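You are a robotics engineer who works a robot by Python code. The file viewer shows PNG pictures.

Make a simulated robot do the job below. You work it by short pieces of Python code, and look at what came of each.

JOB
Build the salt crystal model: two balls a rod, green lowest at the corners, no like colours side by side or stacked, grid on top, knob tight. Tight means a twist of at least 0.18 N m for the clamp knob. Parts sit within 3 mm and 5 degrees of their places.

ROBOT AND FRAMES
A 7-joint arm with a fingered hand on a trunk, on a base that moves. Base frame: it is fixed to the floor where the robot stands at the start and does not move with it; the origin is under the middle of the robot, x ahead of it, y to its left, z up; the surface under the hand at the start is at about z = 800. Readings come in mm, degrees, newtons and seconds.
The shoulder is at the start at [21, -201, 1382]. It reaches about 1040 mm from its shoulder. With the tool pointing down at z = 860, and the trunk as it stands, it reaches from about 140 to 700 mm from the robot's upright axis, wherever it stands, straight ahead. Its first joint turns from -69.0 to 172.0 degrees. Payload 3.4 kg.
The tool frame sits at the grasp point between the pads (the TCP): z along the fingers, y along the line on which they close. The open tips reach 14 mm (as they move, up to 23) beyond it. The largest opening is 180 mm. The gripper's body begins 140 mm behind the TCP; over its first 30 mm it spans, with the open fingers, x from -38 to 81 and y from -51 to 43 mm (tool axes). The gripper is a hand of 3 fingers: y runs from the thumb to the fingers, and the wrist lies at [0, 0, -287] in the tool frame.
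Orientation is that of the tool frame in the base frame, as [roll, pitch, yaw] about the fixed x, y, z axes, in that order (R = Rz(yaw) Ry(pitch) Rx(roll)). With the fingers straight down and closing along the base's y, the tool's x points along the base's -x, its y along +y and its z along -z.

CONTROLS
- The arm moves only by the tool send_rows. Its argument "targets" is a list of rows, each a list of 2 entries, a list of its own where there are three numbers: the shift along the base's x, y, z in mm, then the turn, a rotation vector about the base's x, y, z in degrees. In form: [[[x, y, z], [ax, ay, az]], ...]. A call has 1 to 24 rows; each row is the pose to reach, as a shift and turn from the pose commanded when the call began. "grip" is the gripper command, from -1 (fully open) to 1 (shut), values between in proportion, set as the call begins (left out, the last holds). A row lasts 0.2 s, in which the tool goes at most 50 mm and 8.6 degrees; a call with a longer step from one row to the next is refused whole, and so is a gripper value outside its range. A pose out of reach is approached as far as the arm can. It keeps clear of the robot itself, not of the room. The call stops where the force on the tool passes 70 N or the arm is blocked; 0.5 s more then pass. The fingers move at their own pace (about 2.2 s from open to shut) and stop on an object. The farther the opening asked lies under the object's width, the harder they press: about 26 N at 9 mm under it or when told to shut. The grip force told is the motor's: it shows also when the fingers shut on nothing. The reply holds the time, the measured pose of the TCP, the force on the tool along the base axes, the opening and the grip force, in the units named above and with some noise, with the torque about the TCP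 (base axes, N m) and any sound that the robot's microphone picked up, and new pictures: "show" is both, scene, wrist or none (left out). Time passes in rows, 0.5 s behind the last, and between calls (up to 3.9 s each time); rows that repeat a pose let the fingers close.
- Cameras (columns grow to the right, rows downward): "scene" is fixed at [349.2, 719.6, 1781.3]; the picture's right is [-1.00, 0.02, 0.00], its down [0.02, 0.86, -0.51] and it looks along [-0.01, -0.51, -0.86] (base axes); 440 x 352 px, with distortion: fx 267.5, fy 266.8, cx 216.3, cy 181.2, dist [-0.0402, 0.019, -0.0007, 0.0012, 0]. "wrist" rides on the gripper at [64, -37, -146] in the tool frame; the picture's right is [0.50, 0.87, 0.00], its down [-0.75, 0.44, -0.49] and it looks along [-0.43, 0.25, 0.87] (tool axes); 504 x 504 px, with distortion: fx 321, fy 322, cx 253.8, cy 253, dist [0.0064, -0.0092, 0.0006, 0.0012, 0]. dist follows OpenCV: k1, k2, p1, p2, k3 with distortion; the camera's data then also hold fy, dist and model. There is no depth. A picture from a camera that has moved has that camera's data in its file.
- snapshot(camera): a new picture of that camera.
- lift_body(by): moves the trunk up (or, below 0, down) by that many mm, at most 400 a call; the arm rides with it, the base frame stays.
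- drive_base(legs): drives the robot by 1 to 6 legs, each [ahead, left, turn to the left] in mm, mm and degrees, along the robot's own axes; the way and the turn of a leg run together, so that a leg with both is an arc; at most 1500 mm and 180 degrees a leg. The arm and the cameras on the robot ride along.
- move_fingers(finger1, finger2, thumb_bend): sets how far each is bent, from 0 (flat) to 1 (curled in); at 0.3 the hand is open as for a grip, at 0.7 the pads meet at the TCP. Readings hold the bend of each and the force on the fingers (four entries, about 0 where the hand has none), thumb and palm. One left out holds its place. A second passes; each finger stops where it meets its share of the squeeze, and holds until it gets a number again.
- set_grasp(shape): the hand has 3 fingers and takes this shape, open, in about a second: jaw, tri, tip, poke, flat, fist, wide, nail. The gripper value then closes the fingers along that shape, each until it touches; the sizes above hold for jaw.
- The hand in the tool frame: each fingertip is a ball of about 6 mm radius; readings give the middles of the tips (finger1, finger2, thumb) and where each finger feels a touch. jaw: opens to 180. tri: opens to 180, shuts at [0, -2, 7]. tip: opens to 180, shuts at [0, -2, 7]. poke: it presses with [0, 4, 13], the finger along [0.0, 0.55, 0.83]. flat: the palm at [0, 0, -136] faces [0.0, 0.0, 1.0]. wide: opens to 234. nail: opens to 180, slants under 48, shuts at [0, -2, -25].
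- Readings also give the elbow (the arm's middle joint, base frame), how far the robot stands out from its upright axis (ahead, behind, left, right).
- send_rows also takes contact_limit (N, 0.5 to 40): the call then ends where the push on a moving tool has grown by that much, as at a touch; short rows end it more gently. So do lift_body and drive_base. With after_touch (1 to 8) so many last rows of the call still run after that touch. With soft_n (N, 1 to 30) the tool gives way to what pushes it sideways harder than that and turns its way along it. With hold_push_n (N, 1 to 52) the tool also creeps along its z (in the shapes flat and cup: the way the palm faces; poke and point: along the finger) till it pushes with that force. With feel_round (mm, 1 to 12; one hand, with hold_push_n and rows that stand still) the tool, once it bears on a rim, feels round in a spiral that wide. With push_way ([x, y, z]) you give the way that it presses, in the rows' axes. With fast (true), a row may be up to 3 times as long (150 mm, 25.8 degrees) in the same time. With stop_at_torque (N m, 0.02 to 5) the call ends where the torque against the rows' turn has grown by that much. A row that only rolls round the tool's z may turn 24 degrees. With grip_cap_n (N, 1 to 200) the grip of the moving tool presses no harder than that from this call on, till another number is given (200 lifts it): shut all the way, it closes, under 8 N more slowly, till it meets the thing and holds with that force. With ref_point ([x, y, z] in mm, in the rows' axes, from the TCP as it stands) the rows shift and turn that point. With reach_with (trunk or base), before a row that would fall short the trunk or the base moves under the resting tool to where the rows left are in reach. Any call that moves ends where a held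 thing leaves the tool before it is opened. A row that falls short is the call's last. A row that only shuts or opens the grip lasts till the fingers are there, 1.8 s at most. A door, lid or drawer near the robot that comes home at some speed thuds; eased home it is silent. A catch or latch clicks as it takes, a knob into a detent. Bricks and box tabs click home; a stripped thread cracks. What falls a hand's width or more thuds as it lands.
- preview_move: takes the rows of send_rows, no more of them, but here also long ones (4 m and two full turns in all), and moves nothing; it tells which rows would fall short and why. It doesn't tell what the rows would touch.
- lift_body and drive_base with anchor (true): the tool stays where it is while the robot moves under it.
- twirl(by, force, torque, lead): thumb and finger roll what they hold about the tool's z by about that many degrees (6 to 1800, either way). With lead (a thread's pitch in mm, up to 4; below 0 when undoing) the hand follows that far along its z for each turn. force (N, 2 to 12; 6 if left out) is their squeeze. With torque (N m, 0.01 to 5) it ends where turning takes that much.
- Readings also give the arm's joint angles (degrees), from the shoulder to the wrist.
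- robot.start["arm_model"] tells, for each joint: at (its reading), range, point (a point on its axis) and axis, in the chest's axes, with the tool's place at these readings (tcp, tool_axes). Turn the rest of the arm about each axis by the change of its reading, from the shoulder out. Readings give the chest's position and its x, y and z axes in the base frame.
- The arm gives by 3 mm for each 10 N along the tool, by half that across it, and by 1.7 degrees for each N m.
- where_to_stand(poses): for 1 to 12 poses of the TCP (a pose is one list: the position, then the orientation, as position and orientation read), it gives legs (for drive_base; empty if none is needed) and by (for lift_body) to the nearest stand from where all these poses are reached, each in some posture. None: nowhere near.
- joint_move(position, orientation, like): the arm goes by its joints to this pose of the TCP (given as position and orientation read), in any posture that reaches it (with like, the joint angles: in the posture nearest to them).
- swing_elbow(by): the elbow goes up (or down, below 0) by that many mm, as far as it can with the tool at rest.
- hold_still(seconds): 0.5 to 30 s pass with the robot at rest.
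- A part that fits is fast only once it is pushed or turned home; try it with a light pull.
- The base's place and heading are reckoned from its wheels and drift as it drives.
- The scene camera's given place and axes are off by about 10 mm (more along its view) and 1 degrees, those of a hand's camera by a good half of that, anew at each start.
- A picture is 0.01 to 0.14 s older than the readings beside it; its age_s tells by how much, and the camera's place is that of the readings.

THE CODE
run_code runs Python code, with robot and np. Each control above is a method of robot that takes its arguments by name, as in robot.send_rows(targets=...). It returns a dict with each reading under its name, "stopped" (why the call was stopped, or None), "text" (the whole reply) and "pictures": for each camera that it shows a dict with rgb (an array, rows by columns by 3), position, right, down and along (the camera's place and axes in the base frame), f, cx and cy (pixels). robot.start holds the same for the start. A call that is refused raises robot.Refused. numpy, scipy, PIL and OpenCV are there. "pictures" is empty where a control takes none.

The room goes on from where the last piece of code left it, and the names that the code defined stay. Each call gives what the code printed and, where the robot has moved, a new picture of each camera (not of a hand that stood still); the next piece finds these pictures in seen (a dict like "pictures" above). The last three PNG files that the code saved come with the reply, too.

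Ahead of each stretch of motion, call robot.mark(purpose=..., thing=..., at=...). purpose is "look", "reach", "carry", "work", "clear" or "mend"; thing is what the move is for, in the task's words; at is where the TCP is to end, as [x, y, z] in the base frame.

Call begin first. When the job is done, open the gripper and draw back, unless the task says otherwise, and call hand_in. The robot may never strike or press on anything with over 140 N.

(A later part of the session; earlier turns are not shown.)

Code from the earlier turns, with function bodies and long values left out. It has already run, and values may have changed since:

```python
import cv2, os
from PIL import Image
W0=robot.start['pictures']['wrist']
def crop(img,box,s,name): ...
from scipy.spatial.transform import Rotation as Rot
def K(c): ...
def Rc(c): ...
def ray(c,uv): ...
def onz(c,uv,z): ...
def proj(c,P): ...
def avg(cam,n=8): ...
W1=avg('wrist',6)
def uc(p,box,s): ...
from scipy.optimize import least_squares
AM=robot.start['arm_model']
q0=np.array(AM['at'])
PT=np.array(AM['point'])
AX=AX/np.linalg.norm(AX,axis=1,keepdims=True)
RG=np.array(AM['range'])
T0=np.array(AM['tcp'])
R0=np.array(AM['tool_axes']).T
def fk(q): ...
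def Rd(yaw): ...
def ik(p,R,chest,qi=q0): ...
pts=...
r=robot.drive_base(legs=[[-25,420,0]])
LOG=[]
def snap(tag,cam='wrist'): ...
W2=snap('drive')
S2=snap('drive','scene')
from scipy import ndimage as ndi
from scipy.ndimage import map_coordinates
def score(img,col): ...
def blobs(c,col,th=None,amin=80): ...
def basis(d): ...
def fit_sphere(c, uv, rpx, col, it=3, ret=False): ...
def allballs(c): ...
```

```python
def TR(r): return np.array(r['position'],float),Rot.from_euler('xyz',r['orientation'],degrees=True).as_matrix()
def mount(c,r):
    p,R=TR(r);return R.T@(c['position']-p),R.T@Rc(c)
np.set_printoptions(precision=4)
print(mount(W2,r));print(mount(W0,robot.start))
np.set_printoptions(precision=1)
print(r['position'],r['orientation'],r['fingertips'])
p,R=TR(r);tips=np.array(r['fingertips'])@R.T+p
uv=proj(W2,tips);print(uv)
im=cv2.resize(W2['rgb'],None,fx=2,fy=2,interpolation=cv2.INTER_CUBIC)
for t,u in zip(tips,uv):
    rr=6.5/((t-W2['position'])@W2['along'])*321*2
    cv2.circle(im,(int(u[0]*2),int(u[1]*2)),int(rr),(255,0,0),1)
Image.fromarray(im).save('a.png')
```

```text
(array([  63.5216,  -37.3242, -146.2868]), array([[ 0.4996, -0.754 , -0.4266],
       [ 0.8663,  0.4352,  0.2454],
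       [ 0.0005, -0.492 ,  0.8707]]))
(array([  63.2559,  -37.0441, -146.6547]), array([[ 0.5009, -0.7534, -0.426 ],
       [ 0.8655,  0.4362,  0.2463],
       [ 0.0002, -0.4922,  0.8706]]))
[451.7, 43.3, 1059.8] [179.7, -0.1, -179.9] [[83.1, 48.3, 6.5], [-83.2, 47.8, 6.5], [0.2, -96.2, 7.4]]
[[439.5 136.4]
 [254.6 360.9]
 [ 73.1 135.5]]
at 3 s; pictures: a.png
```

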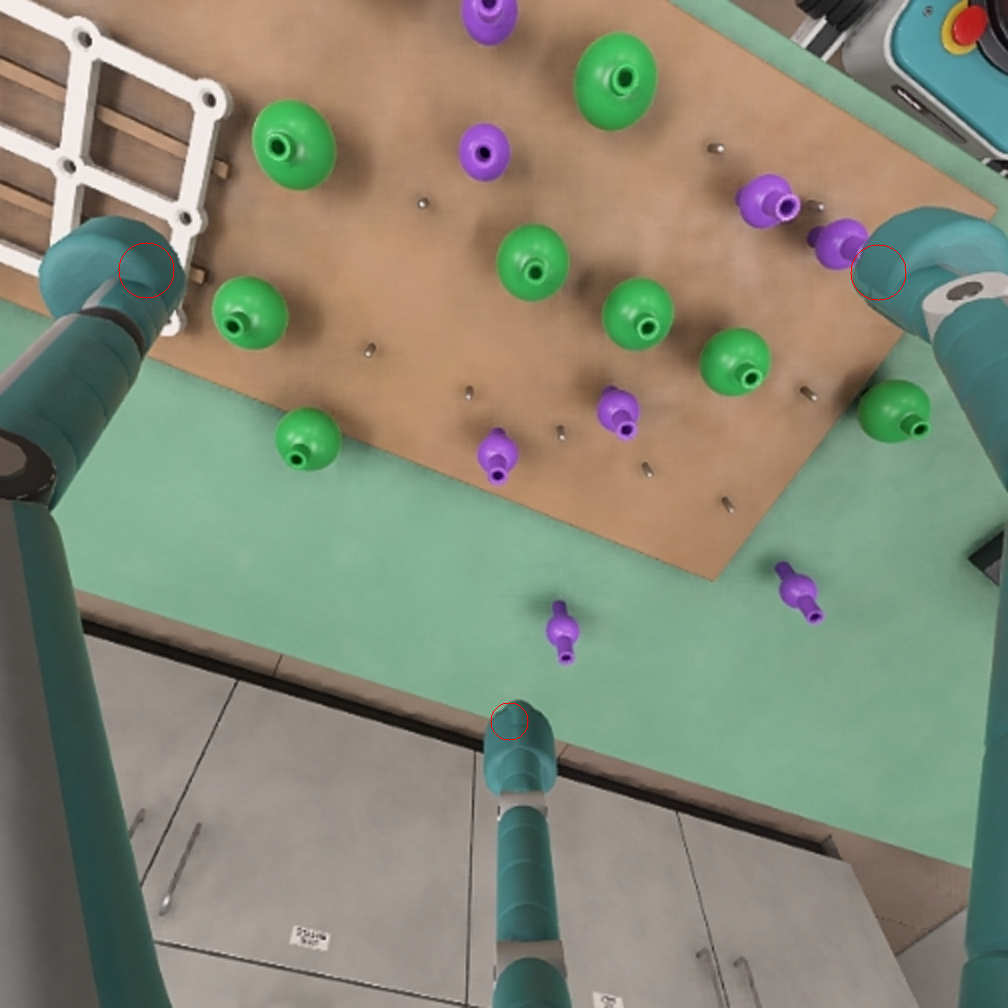

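```python
np.set_printoptions(precision=4)
prev=None
for i in range(4):
    c=robot.snapshot(camera='wrist')['pictures']['wrist'];print(c['position'],c['along'],c['right'],c['age_s'],None if prev is None else np.abs(c['rgb'].astype(float)-prev).mean());prev=c['rgb'].astype(float)
np.set_printoptions(precision=1)
print([a for a in dir(robot) if not a.startswith('_')])
pv=robot.preview_move(targets=[[[-58,242,-150],[0,0,7]],[[-58,242,-225],[0,0,7]],[[-58,242,-60],[0,0,7]],[[-20,560,-60],[0,0,7]],[[-20,560,-210],[0,0,7]]]);print(pv['text'])
```

```text
[ 388.5    5.1 1206. ] [ 0.4246  0.2507 -0.8701] [-0.5011  0.8654  0.0049] 0.03 None
[ 388.5    5.1 1206. ] [ 0.4246  0.2507 -0.8701] [-0.5011  0.8654  0.0049] 0.03 7.149848828420257
[ 388.5    5.1 1206. ] [ 0.4246  0.2507 -0.8701] [-0.5011  0.8654  0.0049] 0.03 0.9073339212228101
[ 388.5    5.1 1206. ] [ 0.4246  0.2507 -0.8701] [-0.5011  0.8654  0.0049] 0.03 3.130518025111279
['Refused', 'start']
every row is in reach
fingertips at the last pose, as now bent (base frame): [[343.0, 645.0, 845.0], [508.0, 666.0, 845.0], [443.0, 513.0, 845.0]]
at 3 s; pictures: scene, wrist
```

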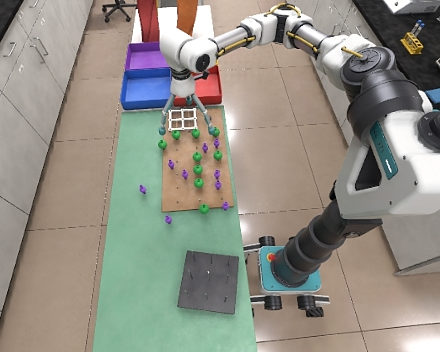

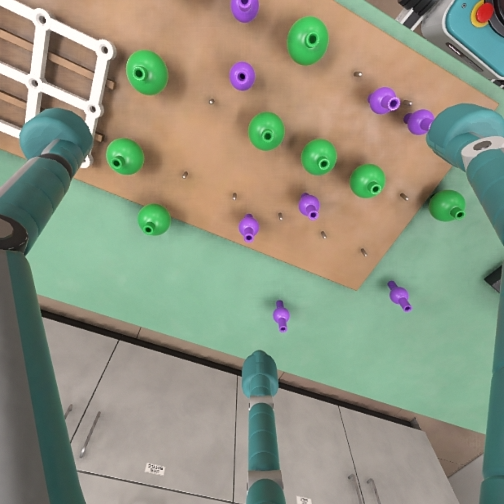

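```python
CMD={'p':np.array(r['position'],float),'R':TR(r)[1]}
def Rh(psi): return Rot.from_euler('z',psi,degrees=True).as_matrix()@Rd(180)
def gr(op): return float(np.clip(1-op/90.,-1,1))
def curve(W,blend):
    W=[np.array(w,float) for w in W];P=[W[0]]
    for i in range(1,len(W)-1):
        a,b,c=W[i-1],W[i],W[i+1];bl=blend[i-1] if hasattr(blend,'__len__') else blend
        la,lc=np.linalg.norm(a-b),np.linalg.norm(c-b)
        b1,b2=(bl if hasattr(bl,'__len__') else (bl,bl))
        s=b+(a-b)/la*min(b1,la*(0.95 if i==1 else .5));e=b+(c-b)/lc*min(b2,lc*(0.95 if i==len(W)-2 else .5))
        for t in np.linspace(0,1,20): P.append((1-t)**2*s+2*t*(1-t)*b+t*t*e)
    P.append(W[-1]);P=np.array(P);s=np.r_[0,np.cumsum(np.linalg.norm(np.diff(P,axis=0),axis=1))]
    return P,s
def plan(W,R=None,vmax=44,acc=14,blend=40,v0=0,nmin=1,turn=(0,1)):
    P,s=curve([CMD['p']]+list(W),blend);L=s[-1]
    rv=np.zeros(3) if R is None else Rot.from_matrix(R@CMD['R'].T).as_rotvec(degrees=True)
    for n in range(nmin,25):
        k=np.arange(n);st=np.minimum(np.minimum(v0+acc*(k+.6),acc*(n-k-.4)),vmax)
        if st.sum()<L and n<24: continue
        u=np.cumsum(st)/st.sum();w=np.clip((u-turn[0])/(turn[1]-turn[0]),0,1)
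        if np.linalg.norm(rv)*np.diff(np.r_[0,w]).max()<8.2: break
    Q=np.stack([np.interp(u*L,s,P[:,j]) for j in range(3)],1)
    return [[(q-CMD['p']).tolist(),(rv*x).tolist()] for q,x in zip(Q,w)]
HIST=[]
def send(rows,quiet=False,**kw):
    global r
    r=robot.send_rows(targets=rows,**kw)
    if r['stopped']: 
        print('STOPPED',r['text']);CMD['p']=np.array(r['position'],float)
        CMD['R']=TR(r)[1] if np.abs(np.array(rows)[:,1]).max()>0 else CMD['R']
    else:
        CMD['p']=CMD['p']+np.array(rows[-1][0]);CMD['R']=Rot.from_rotvec(rows[-1][1],degrees=True).as_matrix()@CMD['R']
    HIST.append(({k:v for k,v in r.items() if k!='pictures'},CMD['p'].copy(),CMD['R'].copy()))
    if not quiet: brief()
    return r
KNOWN={'stopped','text','t','position','orientation','contact_force','wrist_torque','opening','finger_force','shape','bend','finger forces','fingertips','joint angles','elbow','trunk travel left (down, up)','robot x, y, heading','stands out','chest position','chest axes','pictures'}
def brief():
    print('t',r['t'],'pos',r['position'],'cmd',CMD['p'],'ori',r['orientation'],'F',r['contact_force'],'op',r['opening'],'ff',r['finger_force'],{k:v for k,v in r.items() if k not in KNOWN})
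def go(W,R=None,vmax=44,acc=14,blend=40,v0=0,nmin=1,turn=(0,1),**kw):
    return send(plan(W,R,vmax,acc,blend,v0,nmin,turn),**kw)
def show(c,name='a.png',s=2,box=(0,0,504,504)): crop(c['rgb'],box,s,name)
robot.mark(purpose="reach",thing="green ball",at=[394,285,825])
go([(412,210,990)],Rh(25),grip=gr(62))
W3=snap('in1');show(W3,'a.png')
print(r['text'])
```

```text
t 5.5 pos [411.6, 214.0, 992.0] cmd [412. 210. 990.] ori [-179.7, -0.3, -155.3] F [-0.2, -0.2, -0.2] op 61.7 ff 0.0 {"joints allow a turn about the tool's z of": [220.0, -130.0]}
t: 5.5
position: [411.6, 214.0, 992.0]
orientation: [-179.7, -0.3, -155.3]
contact_force: [-0.2, -0.2, -0.2]
wrist_torque: [-0.02, 0.01, 0.01]
opening: 61.7
finger_force: 0.0
shape: jaw
bend: [0.56, 0.56, 0.56]
finger forces: [0.0, 0.1, 0.0, 0.0, 0.1, 0.0]
fingertips: [[32.2, 19.0, 7.4], [-31.7, 18.8, 7.0], [-0.6, -38.0, 6.8]]
joint angles: [51.0, 54.7, -63.7, 131.2, 69.0, -99.3, -44.9]
elbow: [195.7, -76.3, 1240.5]
joints allow a turn about the tool's z of: [220.0, -130.0]
trunk travel left (down, up): [-488.0, 55.0]
robot x, y, heading: [-25.0, 422.5, 0.4]
stands out: [487.0, 263.0, 260.0, 582.0]
chest position: [-20.0, 415.4, 1380.9]
chest axes: [[1.0, 0.0021, -0.0039], [-0.0021, 1.0, 0.0046], [0.0039, -0.0046, 1.0]]
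at 5 s; pictures: scene, wrist, a.png
```

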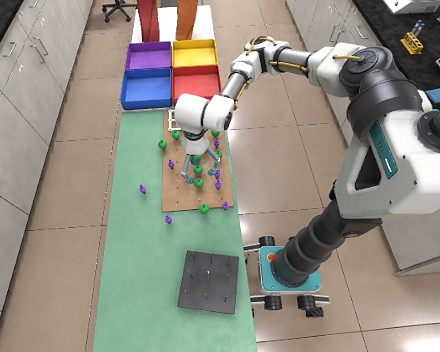

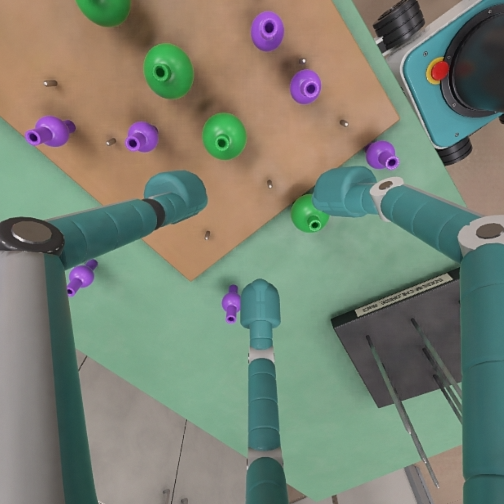

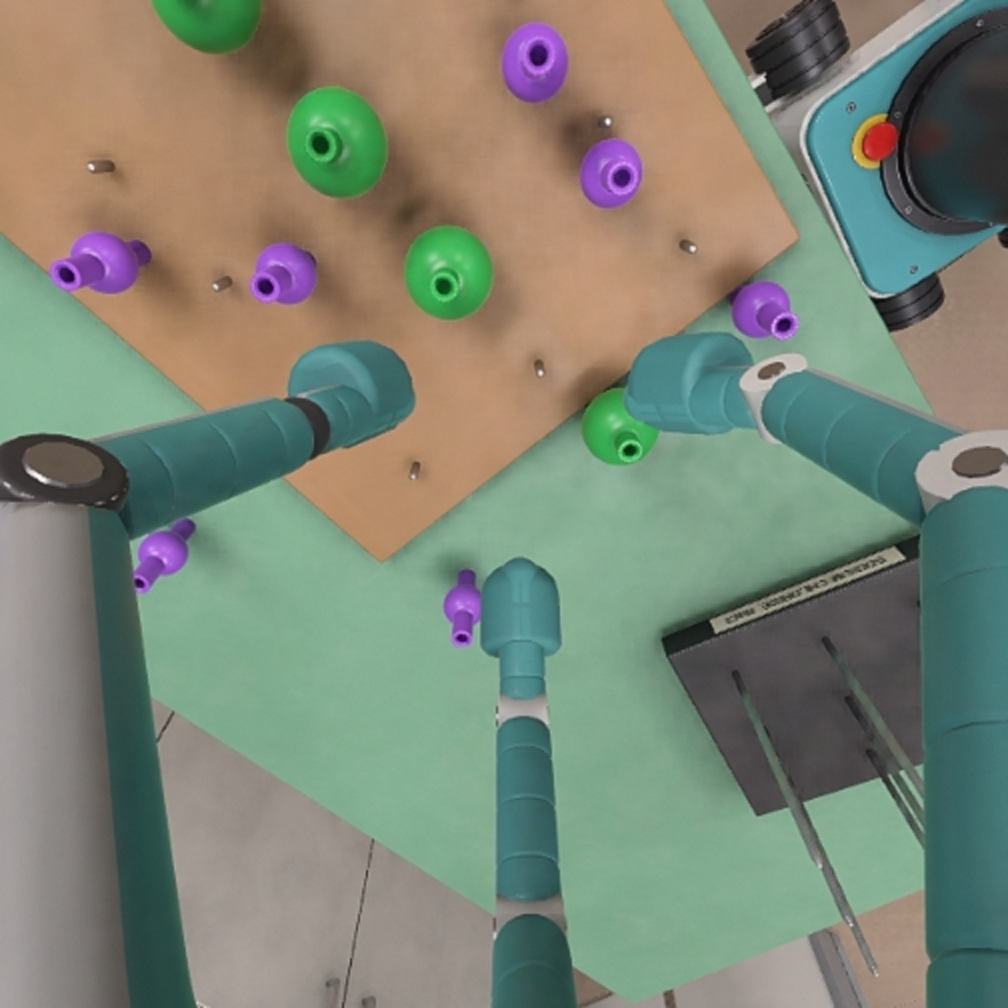

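```python
ms=[mount(c,c['r']) for c in LOG if c['cam']=='wrist']+[mount(W0,robot.start)]
MP=np.mean([m[0] for m in ms],0);MR=Rot.from_matrix([m[1] for m in ms]).mean().as_matrix()
print(MP,[m[0] for m in ms])
def toolray(c,uv): return ray(c,uv)@Rc(c)@MR.T
def inplane(c,uv,ang):
    d=toolray(c,uv);e=np.array([np.cos(np.radians(ang)),np.sin(np.radians(ang)),0]);n=np.cross([0,0,1],e)
    t=-(MP@n)/(d@n);P=MP+d*t[:,None];return np.c_[P@e,P[:,2],t]
print('f1',inplane(W3,np.array([(985,485),(775,390),(690,385),(640,395),(985,1000)])/2,30))
print('th',inplane(W3,np.array([(60,490),(305,425),(350,390),(400,392),(90,1000)])/2,-90))
for o in allballs(W3):
    P=onz(W3,[o['uv']],833)[0];print(o['col'],o['uv'],P,'R=%.2f'%(np.linalg.norm(P-W3['position'])*np.sin(o['al'])),o['n'],round(o['rms'],2))
show(W3,'a.png',5,(320,260,480,504))
```

```text
[  63.7  -36.8 -146.5] [array([  63.5,  -37.3, -146.3]), array([  64.3,  -35.9, -146.5]), array([  63.3,  -37. , -146.7])]
f1 [[  70.6  -73.3  102.7]
 [  61.3  -24.   140.2]
 [  48.9   -2.8  157.6]
 [  37.9    5.7  165. ]
 [  39.7 -123.7   67.7]]
th [[  67.8  -72.2  102.6]
 [  47.4  -25.2  137.3]
 [  43.7    1.2  160.9]
 [  32.7   15.3  173.9]
 [  36.  -123.    67.9]]
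g [101.9  -5.6] [432.8  46.  833. ] R=19.79 51 0.06
g [168.5  71.8] [426.4 113.3 833. ] R=19.89 120 0.07
g [224.  136.6] [420.1 180.4 833. ] R=19.78 120 0.07
g [305.4 216. ] [399.4 289.8 833. ] R=14.60 42 0.32
p [267.   31.4] [344.1 137.7 833. ] R=12.95 120 0.08
p [305.   86.7] [339.5 188.4 833. ] R=12.89 120 0.06
p [ 51.8 131.3] [544.4  86.9 833. ] R=13.02 89 0.11
p [142.6 136.8] [480.7 137.8 833. ] R=13.03 101 0.14
p [380.1 154.6] [311.3 277.  833. ] R=12.47 101 0.15
p [ 80.9 276.4] [646.2 205.9 833. ] R=12.54 90 0.19
p [231.1 302.6] [528.8 334.4 833. ] R=11.71 69 0.23
at 5 s; pictures: a.png
```

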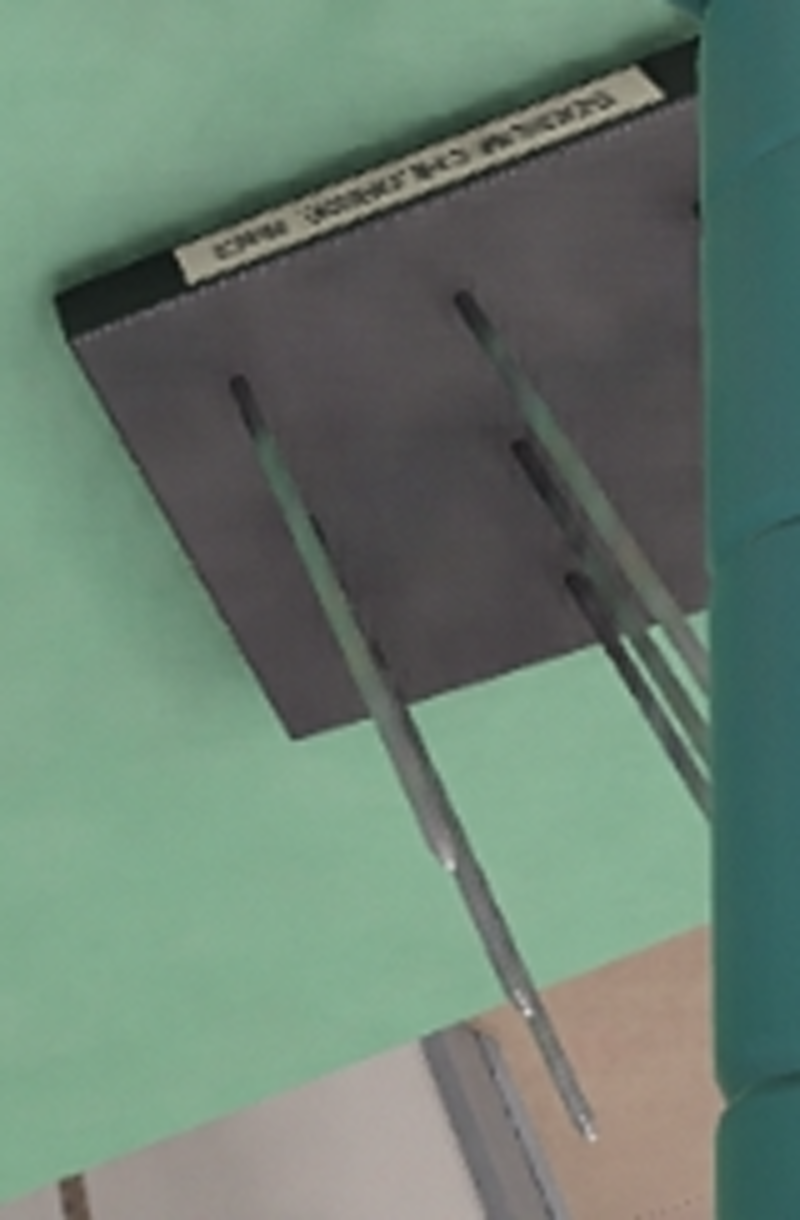

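```python
go([(396,284,885)],Rh(36.7))
W4=snap('hover1');show(W4,'a.png')
for o in allballs(W4):
    P=onz(W4,[o['uv']],833)[0];print(o['col'],o['uv'],P,'R=%.2f'%(np.linalg.norm(P-W4['position'])*np.sin(o['al'])),o['n'],round(o['rms'],2))
print(mount(W4,r))
```

```text
t 7.2 pos [394.3, 287.6, 888.0] cmd [396. 284. 885.] ori [-179.6, 0.0, -143.5] F [0.2, 0.1, 0.0] op 61.7 ff 0.1 {"joints allow a turn about the tool's z of": [240.0, -130.0]}
g [126.5  37.3] [421.  179.4 833. ] R=19.98 89 0.12
g [256.9 203.1] [394.2 290.  833. ] R=19.08 120 0.18
p [13.6 11.2] [467.4 146.6 833. ] R=5.60 55 0.17
p [376.3 131.8] [312.4 277.3 833. ] R=12.39 99 0.14
p [127.  314.3] [526.8 334.9 833. ] R=12.33 88 0.11
(array([  62.6,  -37.2, -145. ]), array([[ 0.5, -0.8, -0.4],
       [ 0.9,  0.4,  0.2],
       [-0. , -0.5,  0.9]]))
at 7 s; pictures: scene, wrist, a.png
```

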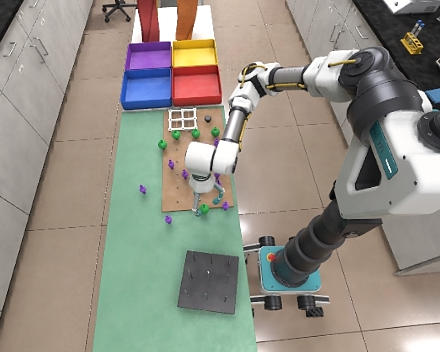

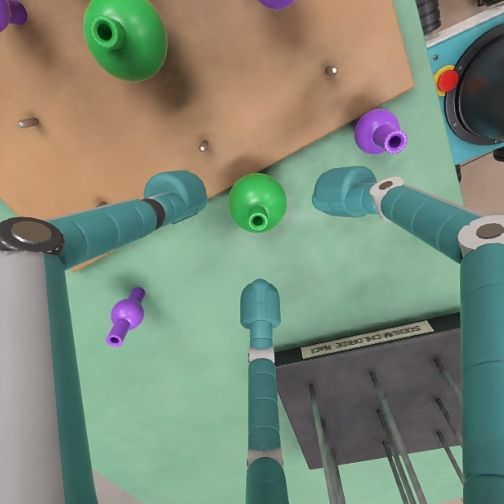

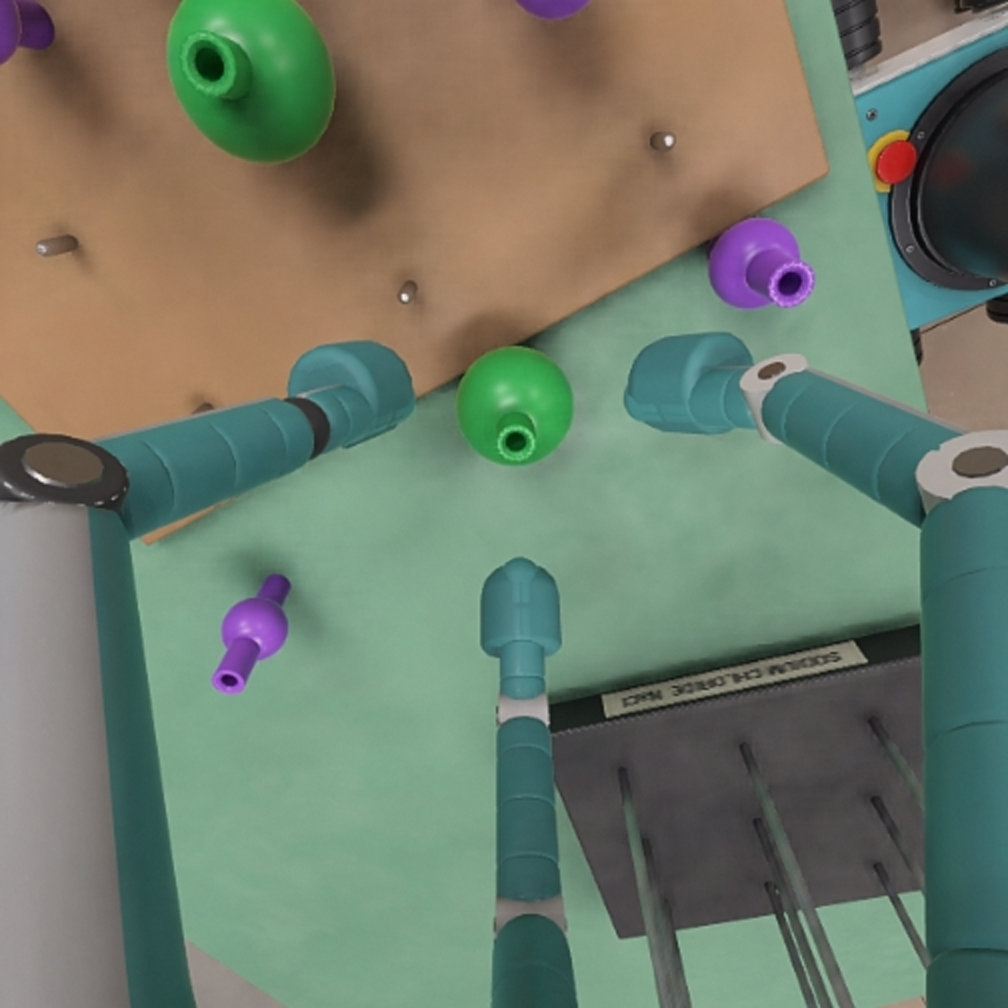

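```python
np.set_printoptions(precision=2)
for c in [W4,seen['wrist']]: print(c['position'],c['along']*100,c['right']*100,c['age_s'])
tl=np.radians(29.47)
MP=np.array([63.6,-36.7,-146.4]);e=np.array([-np.cos(np.pi/6),.5,0]);al_=e*np.sin(tl)+np.array([0,0,np.cos(tl)]);ri_=np.array([.5,np.cos(np.pi/6),0]);MR=np.array([ri_,np.cross(al_,ri_),al_]).T
def toolpose(c):
    R=Rc(c)@MR.T;U,_,Vt=np.linalg.svd(R);R=U@Vt;return c['position']-R@MP,R
for c in [W2,W3,W4]: 
    p,R=toolpose(c);print(p,Rot.from_matrix(R).as_euler('xyz',degrees=True),c['r']['position'],c['r']['orientation'])
BALL={'g1':(394,288),'g2':(420,180),'g3':(426,113),'g4':(432,47),'g5':(340,39),'g6':(443,-86),'g7':(535,-78),'g8':(591,-21),'g9':(350,-91),
'p1':(312,277),'p2':(528,333),'p3':(339,188),'p4':(344,138),'p5':(480,138),'p6':(543,87),'p7':(645,204),'p8':(398,-2),'p9':(346,-28)}
BALL={k:np.array([v[0],v[1],828. if k in('g1','p1','p2','p7','g8') else 836.]) for k,v in BALL.items()}
def observe(c,names=None,tol=14,nmin=60):
    O={}
    for o in allballs(c):
        if o['n']<nmin: continue
        for k,B in BALL.items():
            if k[0]!=o['col'] or (names and k not in names): continue
            v=B-c['position'];D=v@o['d']
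            if np.linalg.norm(v-D*o['d'])<tol and abs(D*np.sin(o['al'])/(19.7 if k[0]=='g' else 12.8)-1)<.07: O[k]=o
    c['obs']=O;return O
for c in [W1,W2,W3,W4]: print(list(observe(c)))
def campose(c,m,dv=np.zeros(6)):
    p,R=toolpose(c);R=Rot.from_rotvec(np.radians(dv[3:])).as_matrix()@R;p=p+dv[:3]
    return p+R@(MP+m[:3]),R@Rot.from_rotvec(np.radians(m[3:6])).as_matrix()@MR
def ba(views,held=[],verbose=True):
    names=sorted({k for c in views for k in c['obs']});nv=len(views)
    def un(x): return x[:6],x[6:9],x[9:9+6*nv].reshape(nv,6),x[9+6*nv:].reshape(-1,3)
    def f(x):
        m,Rr,dv,B=un(x);res=[m[:3]/4,m[3:]/.6,[Rr[2]/.3]]
        for i,c in enumerate(views):
            res.append(dv[i]/(np.array([8,8,.5,.1,.1,.6]) if c is W1 else np.array([.35,.35,.35,.07,.07,.07])))
            p,R=campose(c,m,dv[i])
            for k,o in c['obs'].items():
                q=R.T@(B[names.index(k)]-p);D=np.linalg.norm(q);w=min(1,o['n']/110)**2
                res.append((q/D-o['dc'])*321/.2*w);res.append([((np.arcsin(Rr[0 if k[0]=='g' else 1]/D)-o['al'])*321+Rr[2])/.1*w])
        for k,z,tip in held:
            q=(Rot.from_rotvec(np.radians(m[3:6])).as_matrix()@MR).T
            P=MP+m[:3]+q.T@z['dc']*Rr[0 if k[0]=='g' else 1]/np.sin(z['al']-Rr[2]/321)
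            res.append((P[:2]-tip[:2])/.4)
        return np.concatenate(res)
    x0=np.r_[np.zeros(6),19.7,12.8,0,np.zeros(6*nv),np.concatenate([BALL[k] for k in names])]
    s=least_squares(f,x0,loss='soft_l1');m,Rr,dv,B=un(s.x)
    C=np.linalg.inv(s.jac.T@s.jac);sd=np.sqrt(np.diag(C))
    if verbose:
        print('mount',m,'sd',sd[:6],'R',Rr,'cost',s.cost,len(s.fun));print(dv)
    return m,Rr,dv,dict(zip(names,B))
M,RR,dv,Bs=ba([W1,W2,W3,W4])
for k in Bs: print(k,Bs[k])
```

```text
[ 365.5  221.3 1033.3] [ 19.82  44.59 -87.28] [-91.75  39.76  -0.53] 0.04
[ 365.5  221.3 1033.3] [ 19.82  44.59 -87.28] [-91.75  39.76  -0.53] 0.04
[ 451.85   42.58 1059.69] [ 179.72   -0.08 -179.93] [451.7, 43.3, 1059.8] [179.7, -0.1, -179.9]
[410.77 214.7  992.23] [-179.77   -0.2  -155.25] [411.6, 214.0, 992.0] [-179.7, -0.3, -155.3]
[395.15 287.74 886.56] [-179.6    -0.08 -143.43] [394.3, 287.6, 888.0] [-179.6, 0.0, -143.5]
['g6', 'g7', 'g8', 'p6', 'p7']
['g5', 'g6', 'g4', 'g7', 'g3', 'g2', 'g1', 'g8', 'p9', 'p8', 'p4', 'p3', 'p5', 'p6', 'p2', 'p7']
['g3', 'g2', 'p4', 'p3', 'p6', 'p5', 'p1', 'p7']
['g2', 'g1', 'p1', 'p2']
mount [-3.67 -3.35  0.01 -0.79 -0.06  0.18] sd [3.3  3.45 4.   0.16 0.37 0.5 ] R [19.94 13.14 -0.3 ] cost 7.927652689247846 163
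[[ 4.36  0.65  0.07  0.03 -0.01  0.05]
 [-0.07  0.07  0.13  0.01  0.    0.01]
 [ 0.23 -0.61 -0.53 -0.04 -0.01  0.01]
 [-0.14  0.31  0.15  0.01  0.01 -0.02]]
g1 [398.74 294.53 826.92]
g2 [423.44 181.88 834.61]
g3 [429.23 115.28 834.8 ]
g4 [435.22  48.96 833.78]
g5 [344.45  40.92 834.55]
g6 [446.77 -83.89 834.93]
g7 [537.33 -76.07 834.81]
g8 [594.33 -19.47 834.53]
p1 [313.67 282.11 826.09]
p2 [536.22 340.72 826.16]
p3 [343.28 190.05 834.37]
p4 [347.77 139.6  834.83]
p5 [482.99 139.32 835.02]
p6 [545.36  88.89 834.89]
p7 [654.22 207.67 826.83]
p8 [401.8    0.27 834.78]
p9 [350.56 -25.32 837.52]
at 7 s; pictures: none, as the robot has not moved
```

```python
def camtool(m):
    R=Rot.from_rotvec(np.radians(m[3:6])).as_matrix()@MR
    c=dict(W4);c['position']=MP+m[:3];c['right'],c['down'],c['along']=R.T;return c
def sil(c,P,rad,n=60):
    v=P-c['position'];D=np.linalg.norm(v);d=v/D;a,b=basis(d);al=np.arcsin(rad/D);ph=np.linspace(0,2*np.pi,n)
    return proj(c,c['position']+200*(np.cos(al)*d+np.sin(al)*(np.cos(ph)[:,None]*a+np.sin(ph)[:,None]*b)))
def tipsheet(views,m,s=9,h=32,rad=6.5):
    ct=camtool(m);rows=[];org=[]
    for c in views:
        row=[]
        for t in np.array(c['r']['fingertips']):
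            u=proj(ct,t)[0].round().astype(int);x0,y0=u-h
            im=cv2.resize(np.ascontiguousarray(c['rgb'][y0:y0+2*h,x0:x0+2*h]),None,fx=s,fy=s,interpolation=cv2.INTER_CUBIC)
            for q in sil(ct,t,rad,40): cv2.circle(im,(int((q[0]-x0+.5)*s),int((q[1]-y0+.5)*s)),1,(255,0,0),-1)
            row.append(im);org.append((x0,y0))
        rows.append(np.hstack(row))
    return np.vstack(rows),org
im,org=tipsheet([W2,W4],M,8);Image.fromarray(im).save('a.png');print(org)
```

```text
[(np.int64(413), np.int64(97)), (np.int64(227), np.int64(324)), (np.int64(44), np.int64(97)), (np.int64(293), np.int64(159)), (np.int64(228), np.int64(252)), (np.int64(161), np.int64(161))]
at 7 s; pictures: a.png
```

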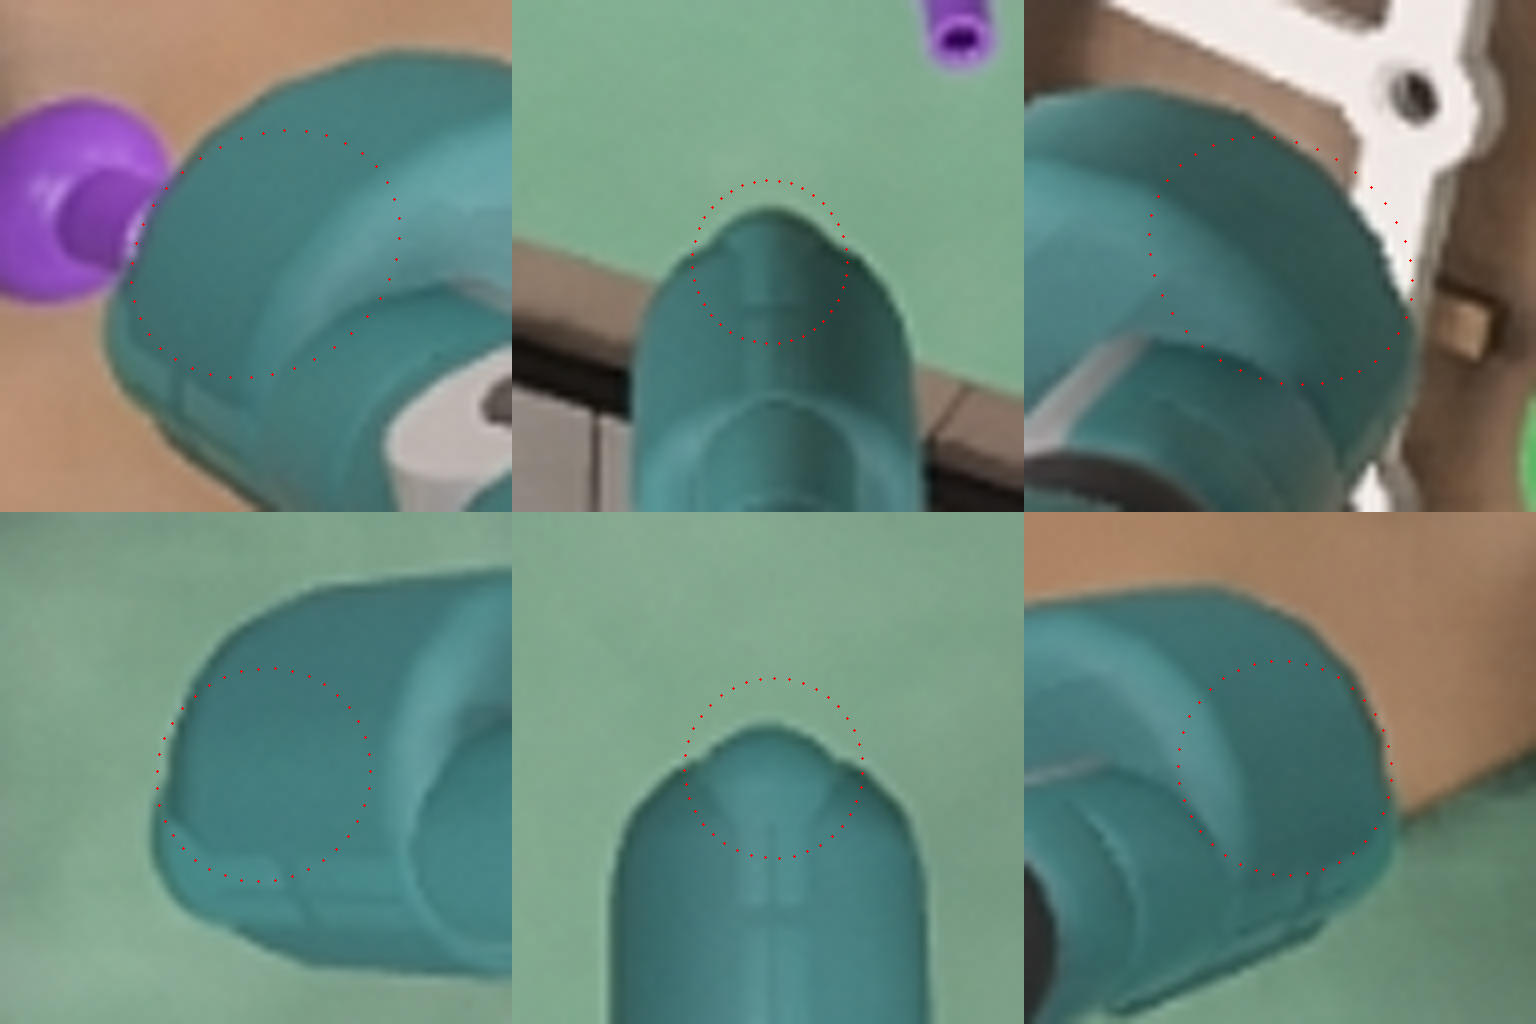

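```python
def tp(pts,org,off): return (np.array(pts,float)-np.array(off)+.5)/8-.5+np.array(org)
def tipsym(rad,z=7.): return np.array([[rad*np.cos(np.pi/6),rad/2,z],[-rad*np.cos(np.pi/6),rad/2,z],[0,-rad,z]])
tA,tB=tipsym(96.1,6.8),tipsym(37.4,7.0)
TIPOBS=[(tB[1],tp([(770,724),(735,735),(805,735),(712,756),(830,754)],(228,252),(512,512))),
(tA[1],tp([(770,207),(740,218),(802,217),(722,238),(822,235)],(227,324),(512,0))),
(tB[0],tp([(153,835),(158,865),(178,897),(205,915)],(293,159),(0,512))),
(tB[2],tp([(1399,830),(1394,860),(1374,892),(1345,912)],(161,161),(1024,512))),
(tA[0],tp([(104,335),(110,365),(128,392),(152,412)],(413,97),(0,0))),
(tA[2],tp([(1417,340),(1412,375),(1398,410)],(44,97),(1024,0)))]
TIPD=[(t,ray(W4,uv)@Rc(W4)) for t,uv in TIPOBS]
def tipres(m,rt):
    R=Rot.from_rotvec(np.radians(m[3:6])).as_matrix()@MR;out=[]
    for t,dc in TIPD:
        v=t-(MP+m[:3]);d=dc@R.T;out.append(np.linalg.norm(np.cross(d,v),axis=1)-rt)
    return np.concatenate(out)
def ba(views,held=[],verbose=True,extra=None):
    names=sorted({k for c in views for k in c['obs']});nv=len(views)
    def un(x): return x[:6],x[6:10],x[10:10+6*nv].reshape(nv,6),x[10+6*nv:].reshape(-1,3)
    def f(x):
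        m,Rr,dv,B=un(x);res=[m[:3]/4,m[3:]/.6,[Rr[2]/.3,(Rr[3]-6.4)/.4],tipres(m,Rr[3])/.5]
        for i,c in enumerate(views):
            res.append(dv[i]/(np.array([8,8,.5,.1,.1,.6]) if c is W1 else np.array([.35,.35,.35,.07,.07,.07])))
            p,R=campose(c,m,dv[i])
            for k,o in c['obs'].items():
                q=R.T@(B[names.index(k)]-p);D=np.linalg.norm(q);w=min(1,o['n']/110)**2
                res.append((q/D-o['dc'])*321/.2*w);res.append([((np.arcsin(Rr[0 if k[0]=='g' else 1]/D)-o['al'])*321+Rr[2])/.1*w])
        for k,z,tip in held:
            q=(Rot.from_rotvec(np.radians(m[3:6])).as_matrix()@MR)
            P=MP+m[:3]+q@z['dc']*Rr[0 if k[0]=='g' else 1]/np.sin(z['al']-Rr[2]/321)
            res.append((P[:2]-tip[:2])/.4)
        return np.concatenate(res)
    x0=np.r_[np.zeros(6),19.9,13,0,6.4,np.zeros(6*nv),np.concatenate([BALL[k] for k in names])]
    s=least_squares(f,x0,loss='soft_l1',f_scale=2);m,Rr,dv,B=un(s.x)
    C=np.linalg.inv(s.jac.T@s.jac);sd=np.sqrt(np.diag(C))
    if verbose:
        print('mount',m,'sd',sd[:6],'R',Rr,'cost',s.cost,len(s.fun));print(dv);print('tip',tipres(m,Rr[3]))
    return m,Rr,dv,dict(zip(names,B))
M,RR,dv,Bs=ba([W1,W2,W3,W4])
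for k in Bs: print(k,Bs[k])
im,org=tipsheet([W2,W4],M,8);Image.fromarray(im).save('a.png')
```

```text
mount [-0.09 -4.41 -0.39 -0.68 -0.09  0.47] sd [0.62 0.44 0.66 0.1  0.19 0.15] R [19.8  13.04 -0.29  6.22] cost 11.700412735564269 189
[[ 2.19  3.21  0.18  0.06 -0.02  0.03]
 [-0.01  0.    0.06 -0.01 -0.01  0.01]
 [ 0.23 -0.42 -0.57 -0.04 -0.01  0.01]
 [-0.22  0.41  0.32  0.02  0.01 -0.03]]
tip [ 0.25 -0.11  0.11 -0.47  0.12  0.29  0.09 -0.05 -0.25 -0.34 -0.23 -0.1  -0.02 -0.05 -0.07  0.04  0.07  0.02  0.2   0.22  0.14  0.15  0.09 -0.2
 -0.23]
g1 [396.89 290.73 828.95]
g2 [420.86 178.75 836.75]
g3 [426.26 112.5  837.23]
g4 [431.87  46.53 836.44]
g5 [341.65  39.01 837.17]
g6 [442.73 -85.55 837.72]
g7 [532.75 -78.24 837.62]
g8 [589.7  -22.27 837.23]
p1 [312.31 278.87 827.95]
p2 [533.75 336.   828.16]
p3 [341.23 187.22 836.57]
p4 [345.44 137.07 837.13]
p5 [479.82 136.12 837.42]
p6 [541.58  85.68 837.38]
p7 [650.45 203.2  829.19]
p8 [398.42  -1.67 837.4 ]
p9 [347.37 -26.83 840.15]
at 7 s; pictures: a.png
```

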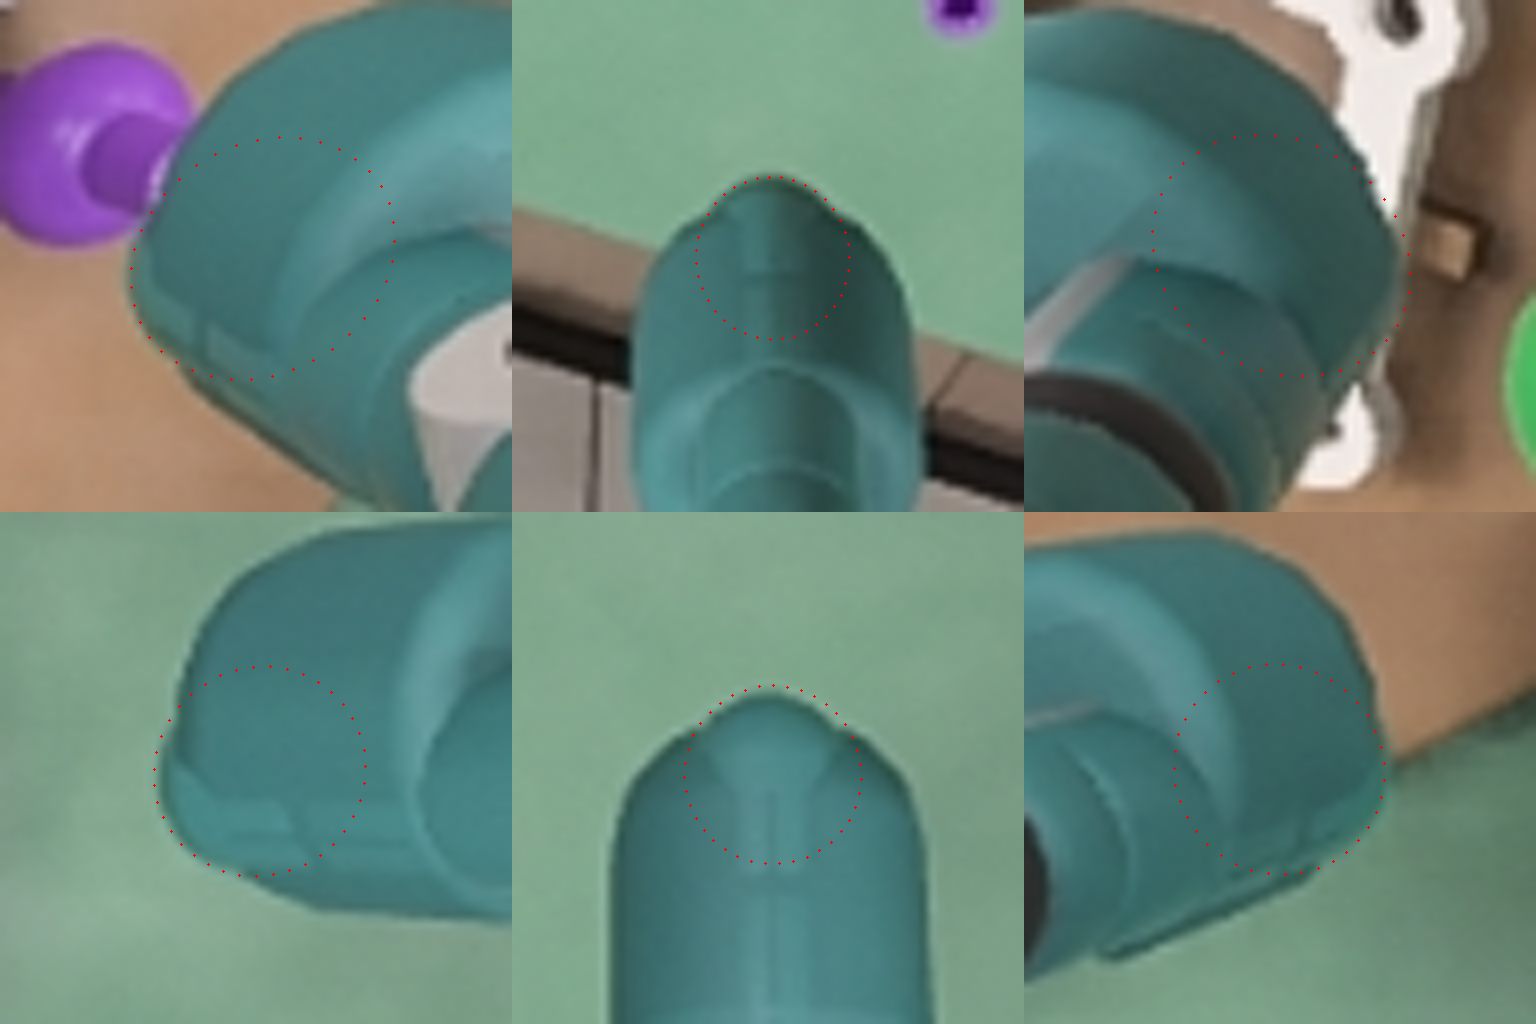

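```python
BALL.update(Bs)
def cal(c,m=None):
    p,R=campose(c,M if m is None else m);d=dict(c);d['position']=p;d['right'],d['down'],d['along']=R.T;return d
def ring(cc,P,r0=3.7,span=1.6,search=3.0,sign=1):
    g=cc['rgb'].astype(float).max(2);P=np.array(P,float).copy()
    ph=np.linspace(0,2*np.pi,48,endpoint=False);U=np.c_[np.cos(ph),np.sin(ph),0*ph]
    def smp(Q):
        p=proj(cc,Q.reshape(-1,3));return map_coordinates(g,[p[:,1],p[:,0]],order=1,mode='nearest').reshape(Q.shape[:-1])
    if search:
        o=np.array([(x,y,0) for x in np.arange(-search,search+.1,.5) for y in np.arange(-search,search+.1,.5)])
        sc=(smp(P+o[:,None]+U*(r0+1.0))-smp(P+o[:,None]+U*(r0-1.2))).mean(1)*sign;P=P+o[sc.argmax()]
    for it in range(3):
        t=np.linspace(r0-span,r0+span,33);S=smp(P+U[:,None]*t[None,:,None]);D=ndi.gaussian_filter1d(S,2,axis=1,order=1,mode='nearest')*sign
        w=np.clip(D-0.5*D.max(1,keepdims=True),0,None);rr=(w*t).sum(1)/(w.sum(1)+1e-9)
        s=least_squares(lambda x:rr-x[2]-U[:,0]*x[0]-U[:,1]*x[1],[0,0,r0],loss='cauchy',f_scale=.15)
        P[:2]+=s.x[:2];r0=s.x[2]
    return P,r0,float(np.median(np.abs(s.fun)))
tops={}
for c in [W2,W3,W4]:
    cc=cal(c)
    for k in c['obs']:
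        u=proj(cc,BALL[k]+[0,0,30])[0]
        if u.min()<12 or u.max()>492: continue
        P,r0,e=ring(cc,BALL[k]+[0,0,29.5]);tops.setdefault(k,[]).append((cc['position'],P))
        B=cc['position']+Rc(cc)@c['obs'][k]['dc']*np.linalg.norm(BALL[k]-cc['position'])
        print(c['tag'],k,P-B,round(r0,2),round(e,2),'view',(B-cc['position'])[:2]/(cc['position'][2]-B[2]))
```

```text
drive g5 [ 0.03 -0.31 29.51] 3.37 0.07 view [-0.13  0.1 ]
drive g6 [-0.25  0.29 29.56] 3.33 0.09 view [ 0.15 -0.23]
drive g4 [-0.26 -0.17 29.53] 3.29 0.09 view [0.12 0.12]
drive g7 [-0.56  0.34 29.55] 3.12 0.07 view [ 0.39 -0.21]
drive g3 [-0.12 -0.38 29.54] 3.34 0.13 view [0.1 0.3]
drive g2 [-0.09 -0.46 29.52] 3.15 0.07 view [0.09 0.48]
drive g1 [-0.21 -0.97 29.47] 3.01 0.12 view [0.02 0.77]
drive g8 [-0.66  0.23 29.56] 3.06 0.08 view [ 0.54 -0.06]
drive p8 [ 0.11 -0.15 29.53] 3.06 0.11 view [ 0.03 -0.01]
drive p4 [ 0.33 -0.39 29.53] 3.38 0.1 view [-0.12  0.37]
drive p3 [-1.2  -1.08 29.52] 3.81 0.35 view [-0.13  0.5 ]
drive p5 [-0.5  -0.45 29.56] 2.91 0.11 view [0.25 0.37]
drive p6 [-0.66 -0.14 29.63] 2.98 0.11 view [0.41 0.23]
drive p2 [-0.29 -1.01 29.43] 2.93 0.12 view [0.38 0.89]
drive p7 [-1.08 -0.93 29.69] 2.85 0.18 view [0.69 0.54]
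in1 g3 [-0.31 -0.21 29.62] 3.37 0.12 view [ 0.18 -0.13]
in1 g2 [-0.26 -0.14 29.52] 3.32 0.08 view [0.17 0.09]
in1 p4 [ 0.04 -0.05 29.53] 3.24 0.04 view [-0.08 -0.05]
in1 p3 [ 0.14 -0.24 29.43] 3.29 0.08 view [-0.1   0.12]
in1 p6 [-0.75  0.21 29.54] 3.02 0.06 view [ 0.57 -0.22]
in1 p5 [-0.55 -0.04 29.57] 3.14 0.06 view [ 0.36 -0.05]
in1 p1 [ 0.28 -0.29 29.11] 3.16 0.08 view [-0.19  0.41]
in1 p7 [-1.13  0.41 29.18] 2.61 0.23 view [0.9  0.17]
hover1 g2 [-0.46 -0.16 29.37] 3.38 0.15 view [ 0.27 -0.2 ]
hover1 g1 [-0.17 -0.48 29.64] 3.31 0.08 view [0.14 0.35]
hover1 p1 [ 0.38 -0.18 29.74] 3.12 0.05 view [-0.27  0.29]
hover1 p2 [-1.02 -0.64 29.68] 2.95 0.05 view [0.81 0.57]
at 7 s; pictures: none, as the robot has not moved
```

```python
HL=28.1
def sync(c):
    p,R=toolpose(c);CMD['p']=p;CMD['R']=R
def locate(c,col,Pg):
    cc=cal(c);R_=RR[0 if col=='g' else 1];D=np.linalg.norm(Pg-cc['position'])
    uv=proj(cc,Pg)[0];rp=np.linalg.norm(sil(cc,np.array(Pg,float),R_)-uv,axis=1).mean()
    o=fit_sphere(cc,uv,rp,col,it=4)
    if o is None: return None,None
    return cc['position']+o['d']*R_/np.sin(o['al']-RR[2]/321),o
def axis_of(c,B):
    cc=cal(c);P,r0,e=ring(cc,B+[0,0,HL],r0=3.4,search=4)
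    d=P-cc['position'];d/=np.linalg.norm(d);v=cc['position']-B;b=v@d;t=-b-np.sqrt(max(b*b-v@v+HL**2,0))
    return (cc['position']+t*d-B)/HL,r0,e
def intool(c,P):
    p,R=toolpose(c);return R.T@(P-p)
B,o=locate(W4,'g',BALL['g1']);print(B,o['n'],o['rms'])
sync(W4)
tgt=np.r_[BALL['g1'][:2],BALL['g1'][2]+5.5]
B=cal(W4)['position']+o['d']*(BALL['g1'][2]-cal(W4)['position'][2])/o['d'][2];print(B)
tgt[:2]=B[:2]
go([tgt+[0,0,22],tgt],Rh(36.7),acc=8,blend=15)
W5=snap('at1');show(W5,'a.png',4,(130,130,390,390))
B,o=locate(W5,'g',BALL['g1']);print(B,o['n'],o['rms'],intool(W5,B),toolpose(W5)[0],axis_of(W5,B))
```

```text
[397.11 290.31 828.58] 120 0.17938647310035777
[397.05 290.18 828.95]
t 8.7 pos [397.1, 290.9, 833.8] cmd [397.05 290.18 834.45] ori [179.9, 0.2, -143.1] F [0.3, 0.5, 0.1] op 61.7 ff 0.0 {"joints allow a turn about the tool's z of": [290.0, -130.0]}
Traceback (most recent call last):
  File "code16", line 24, in <module>
    B,o=locate(W5,'g',BALL['g1']);print(B,o['n'],o['rms'],intool(W5,B),toolpose(W5)[0],axis_of(W5,B))
                                          ~^^^^^
TypeError: 'NoneType' object is not subscriptable
at 9 s; pictures: scene, wrist, a.png
```

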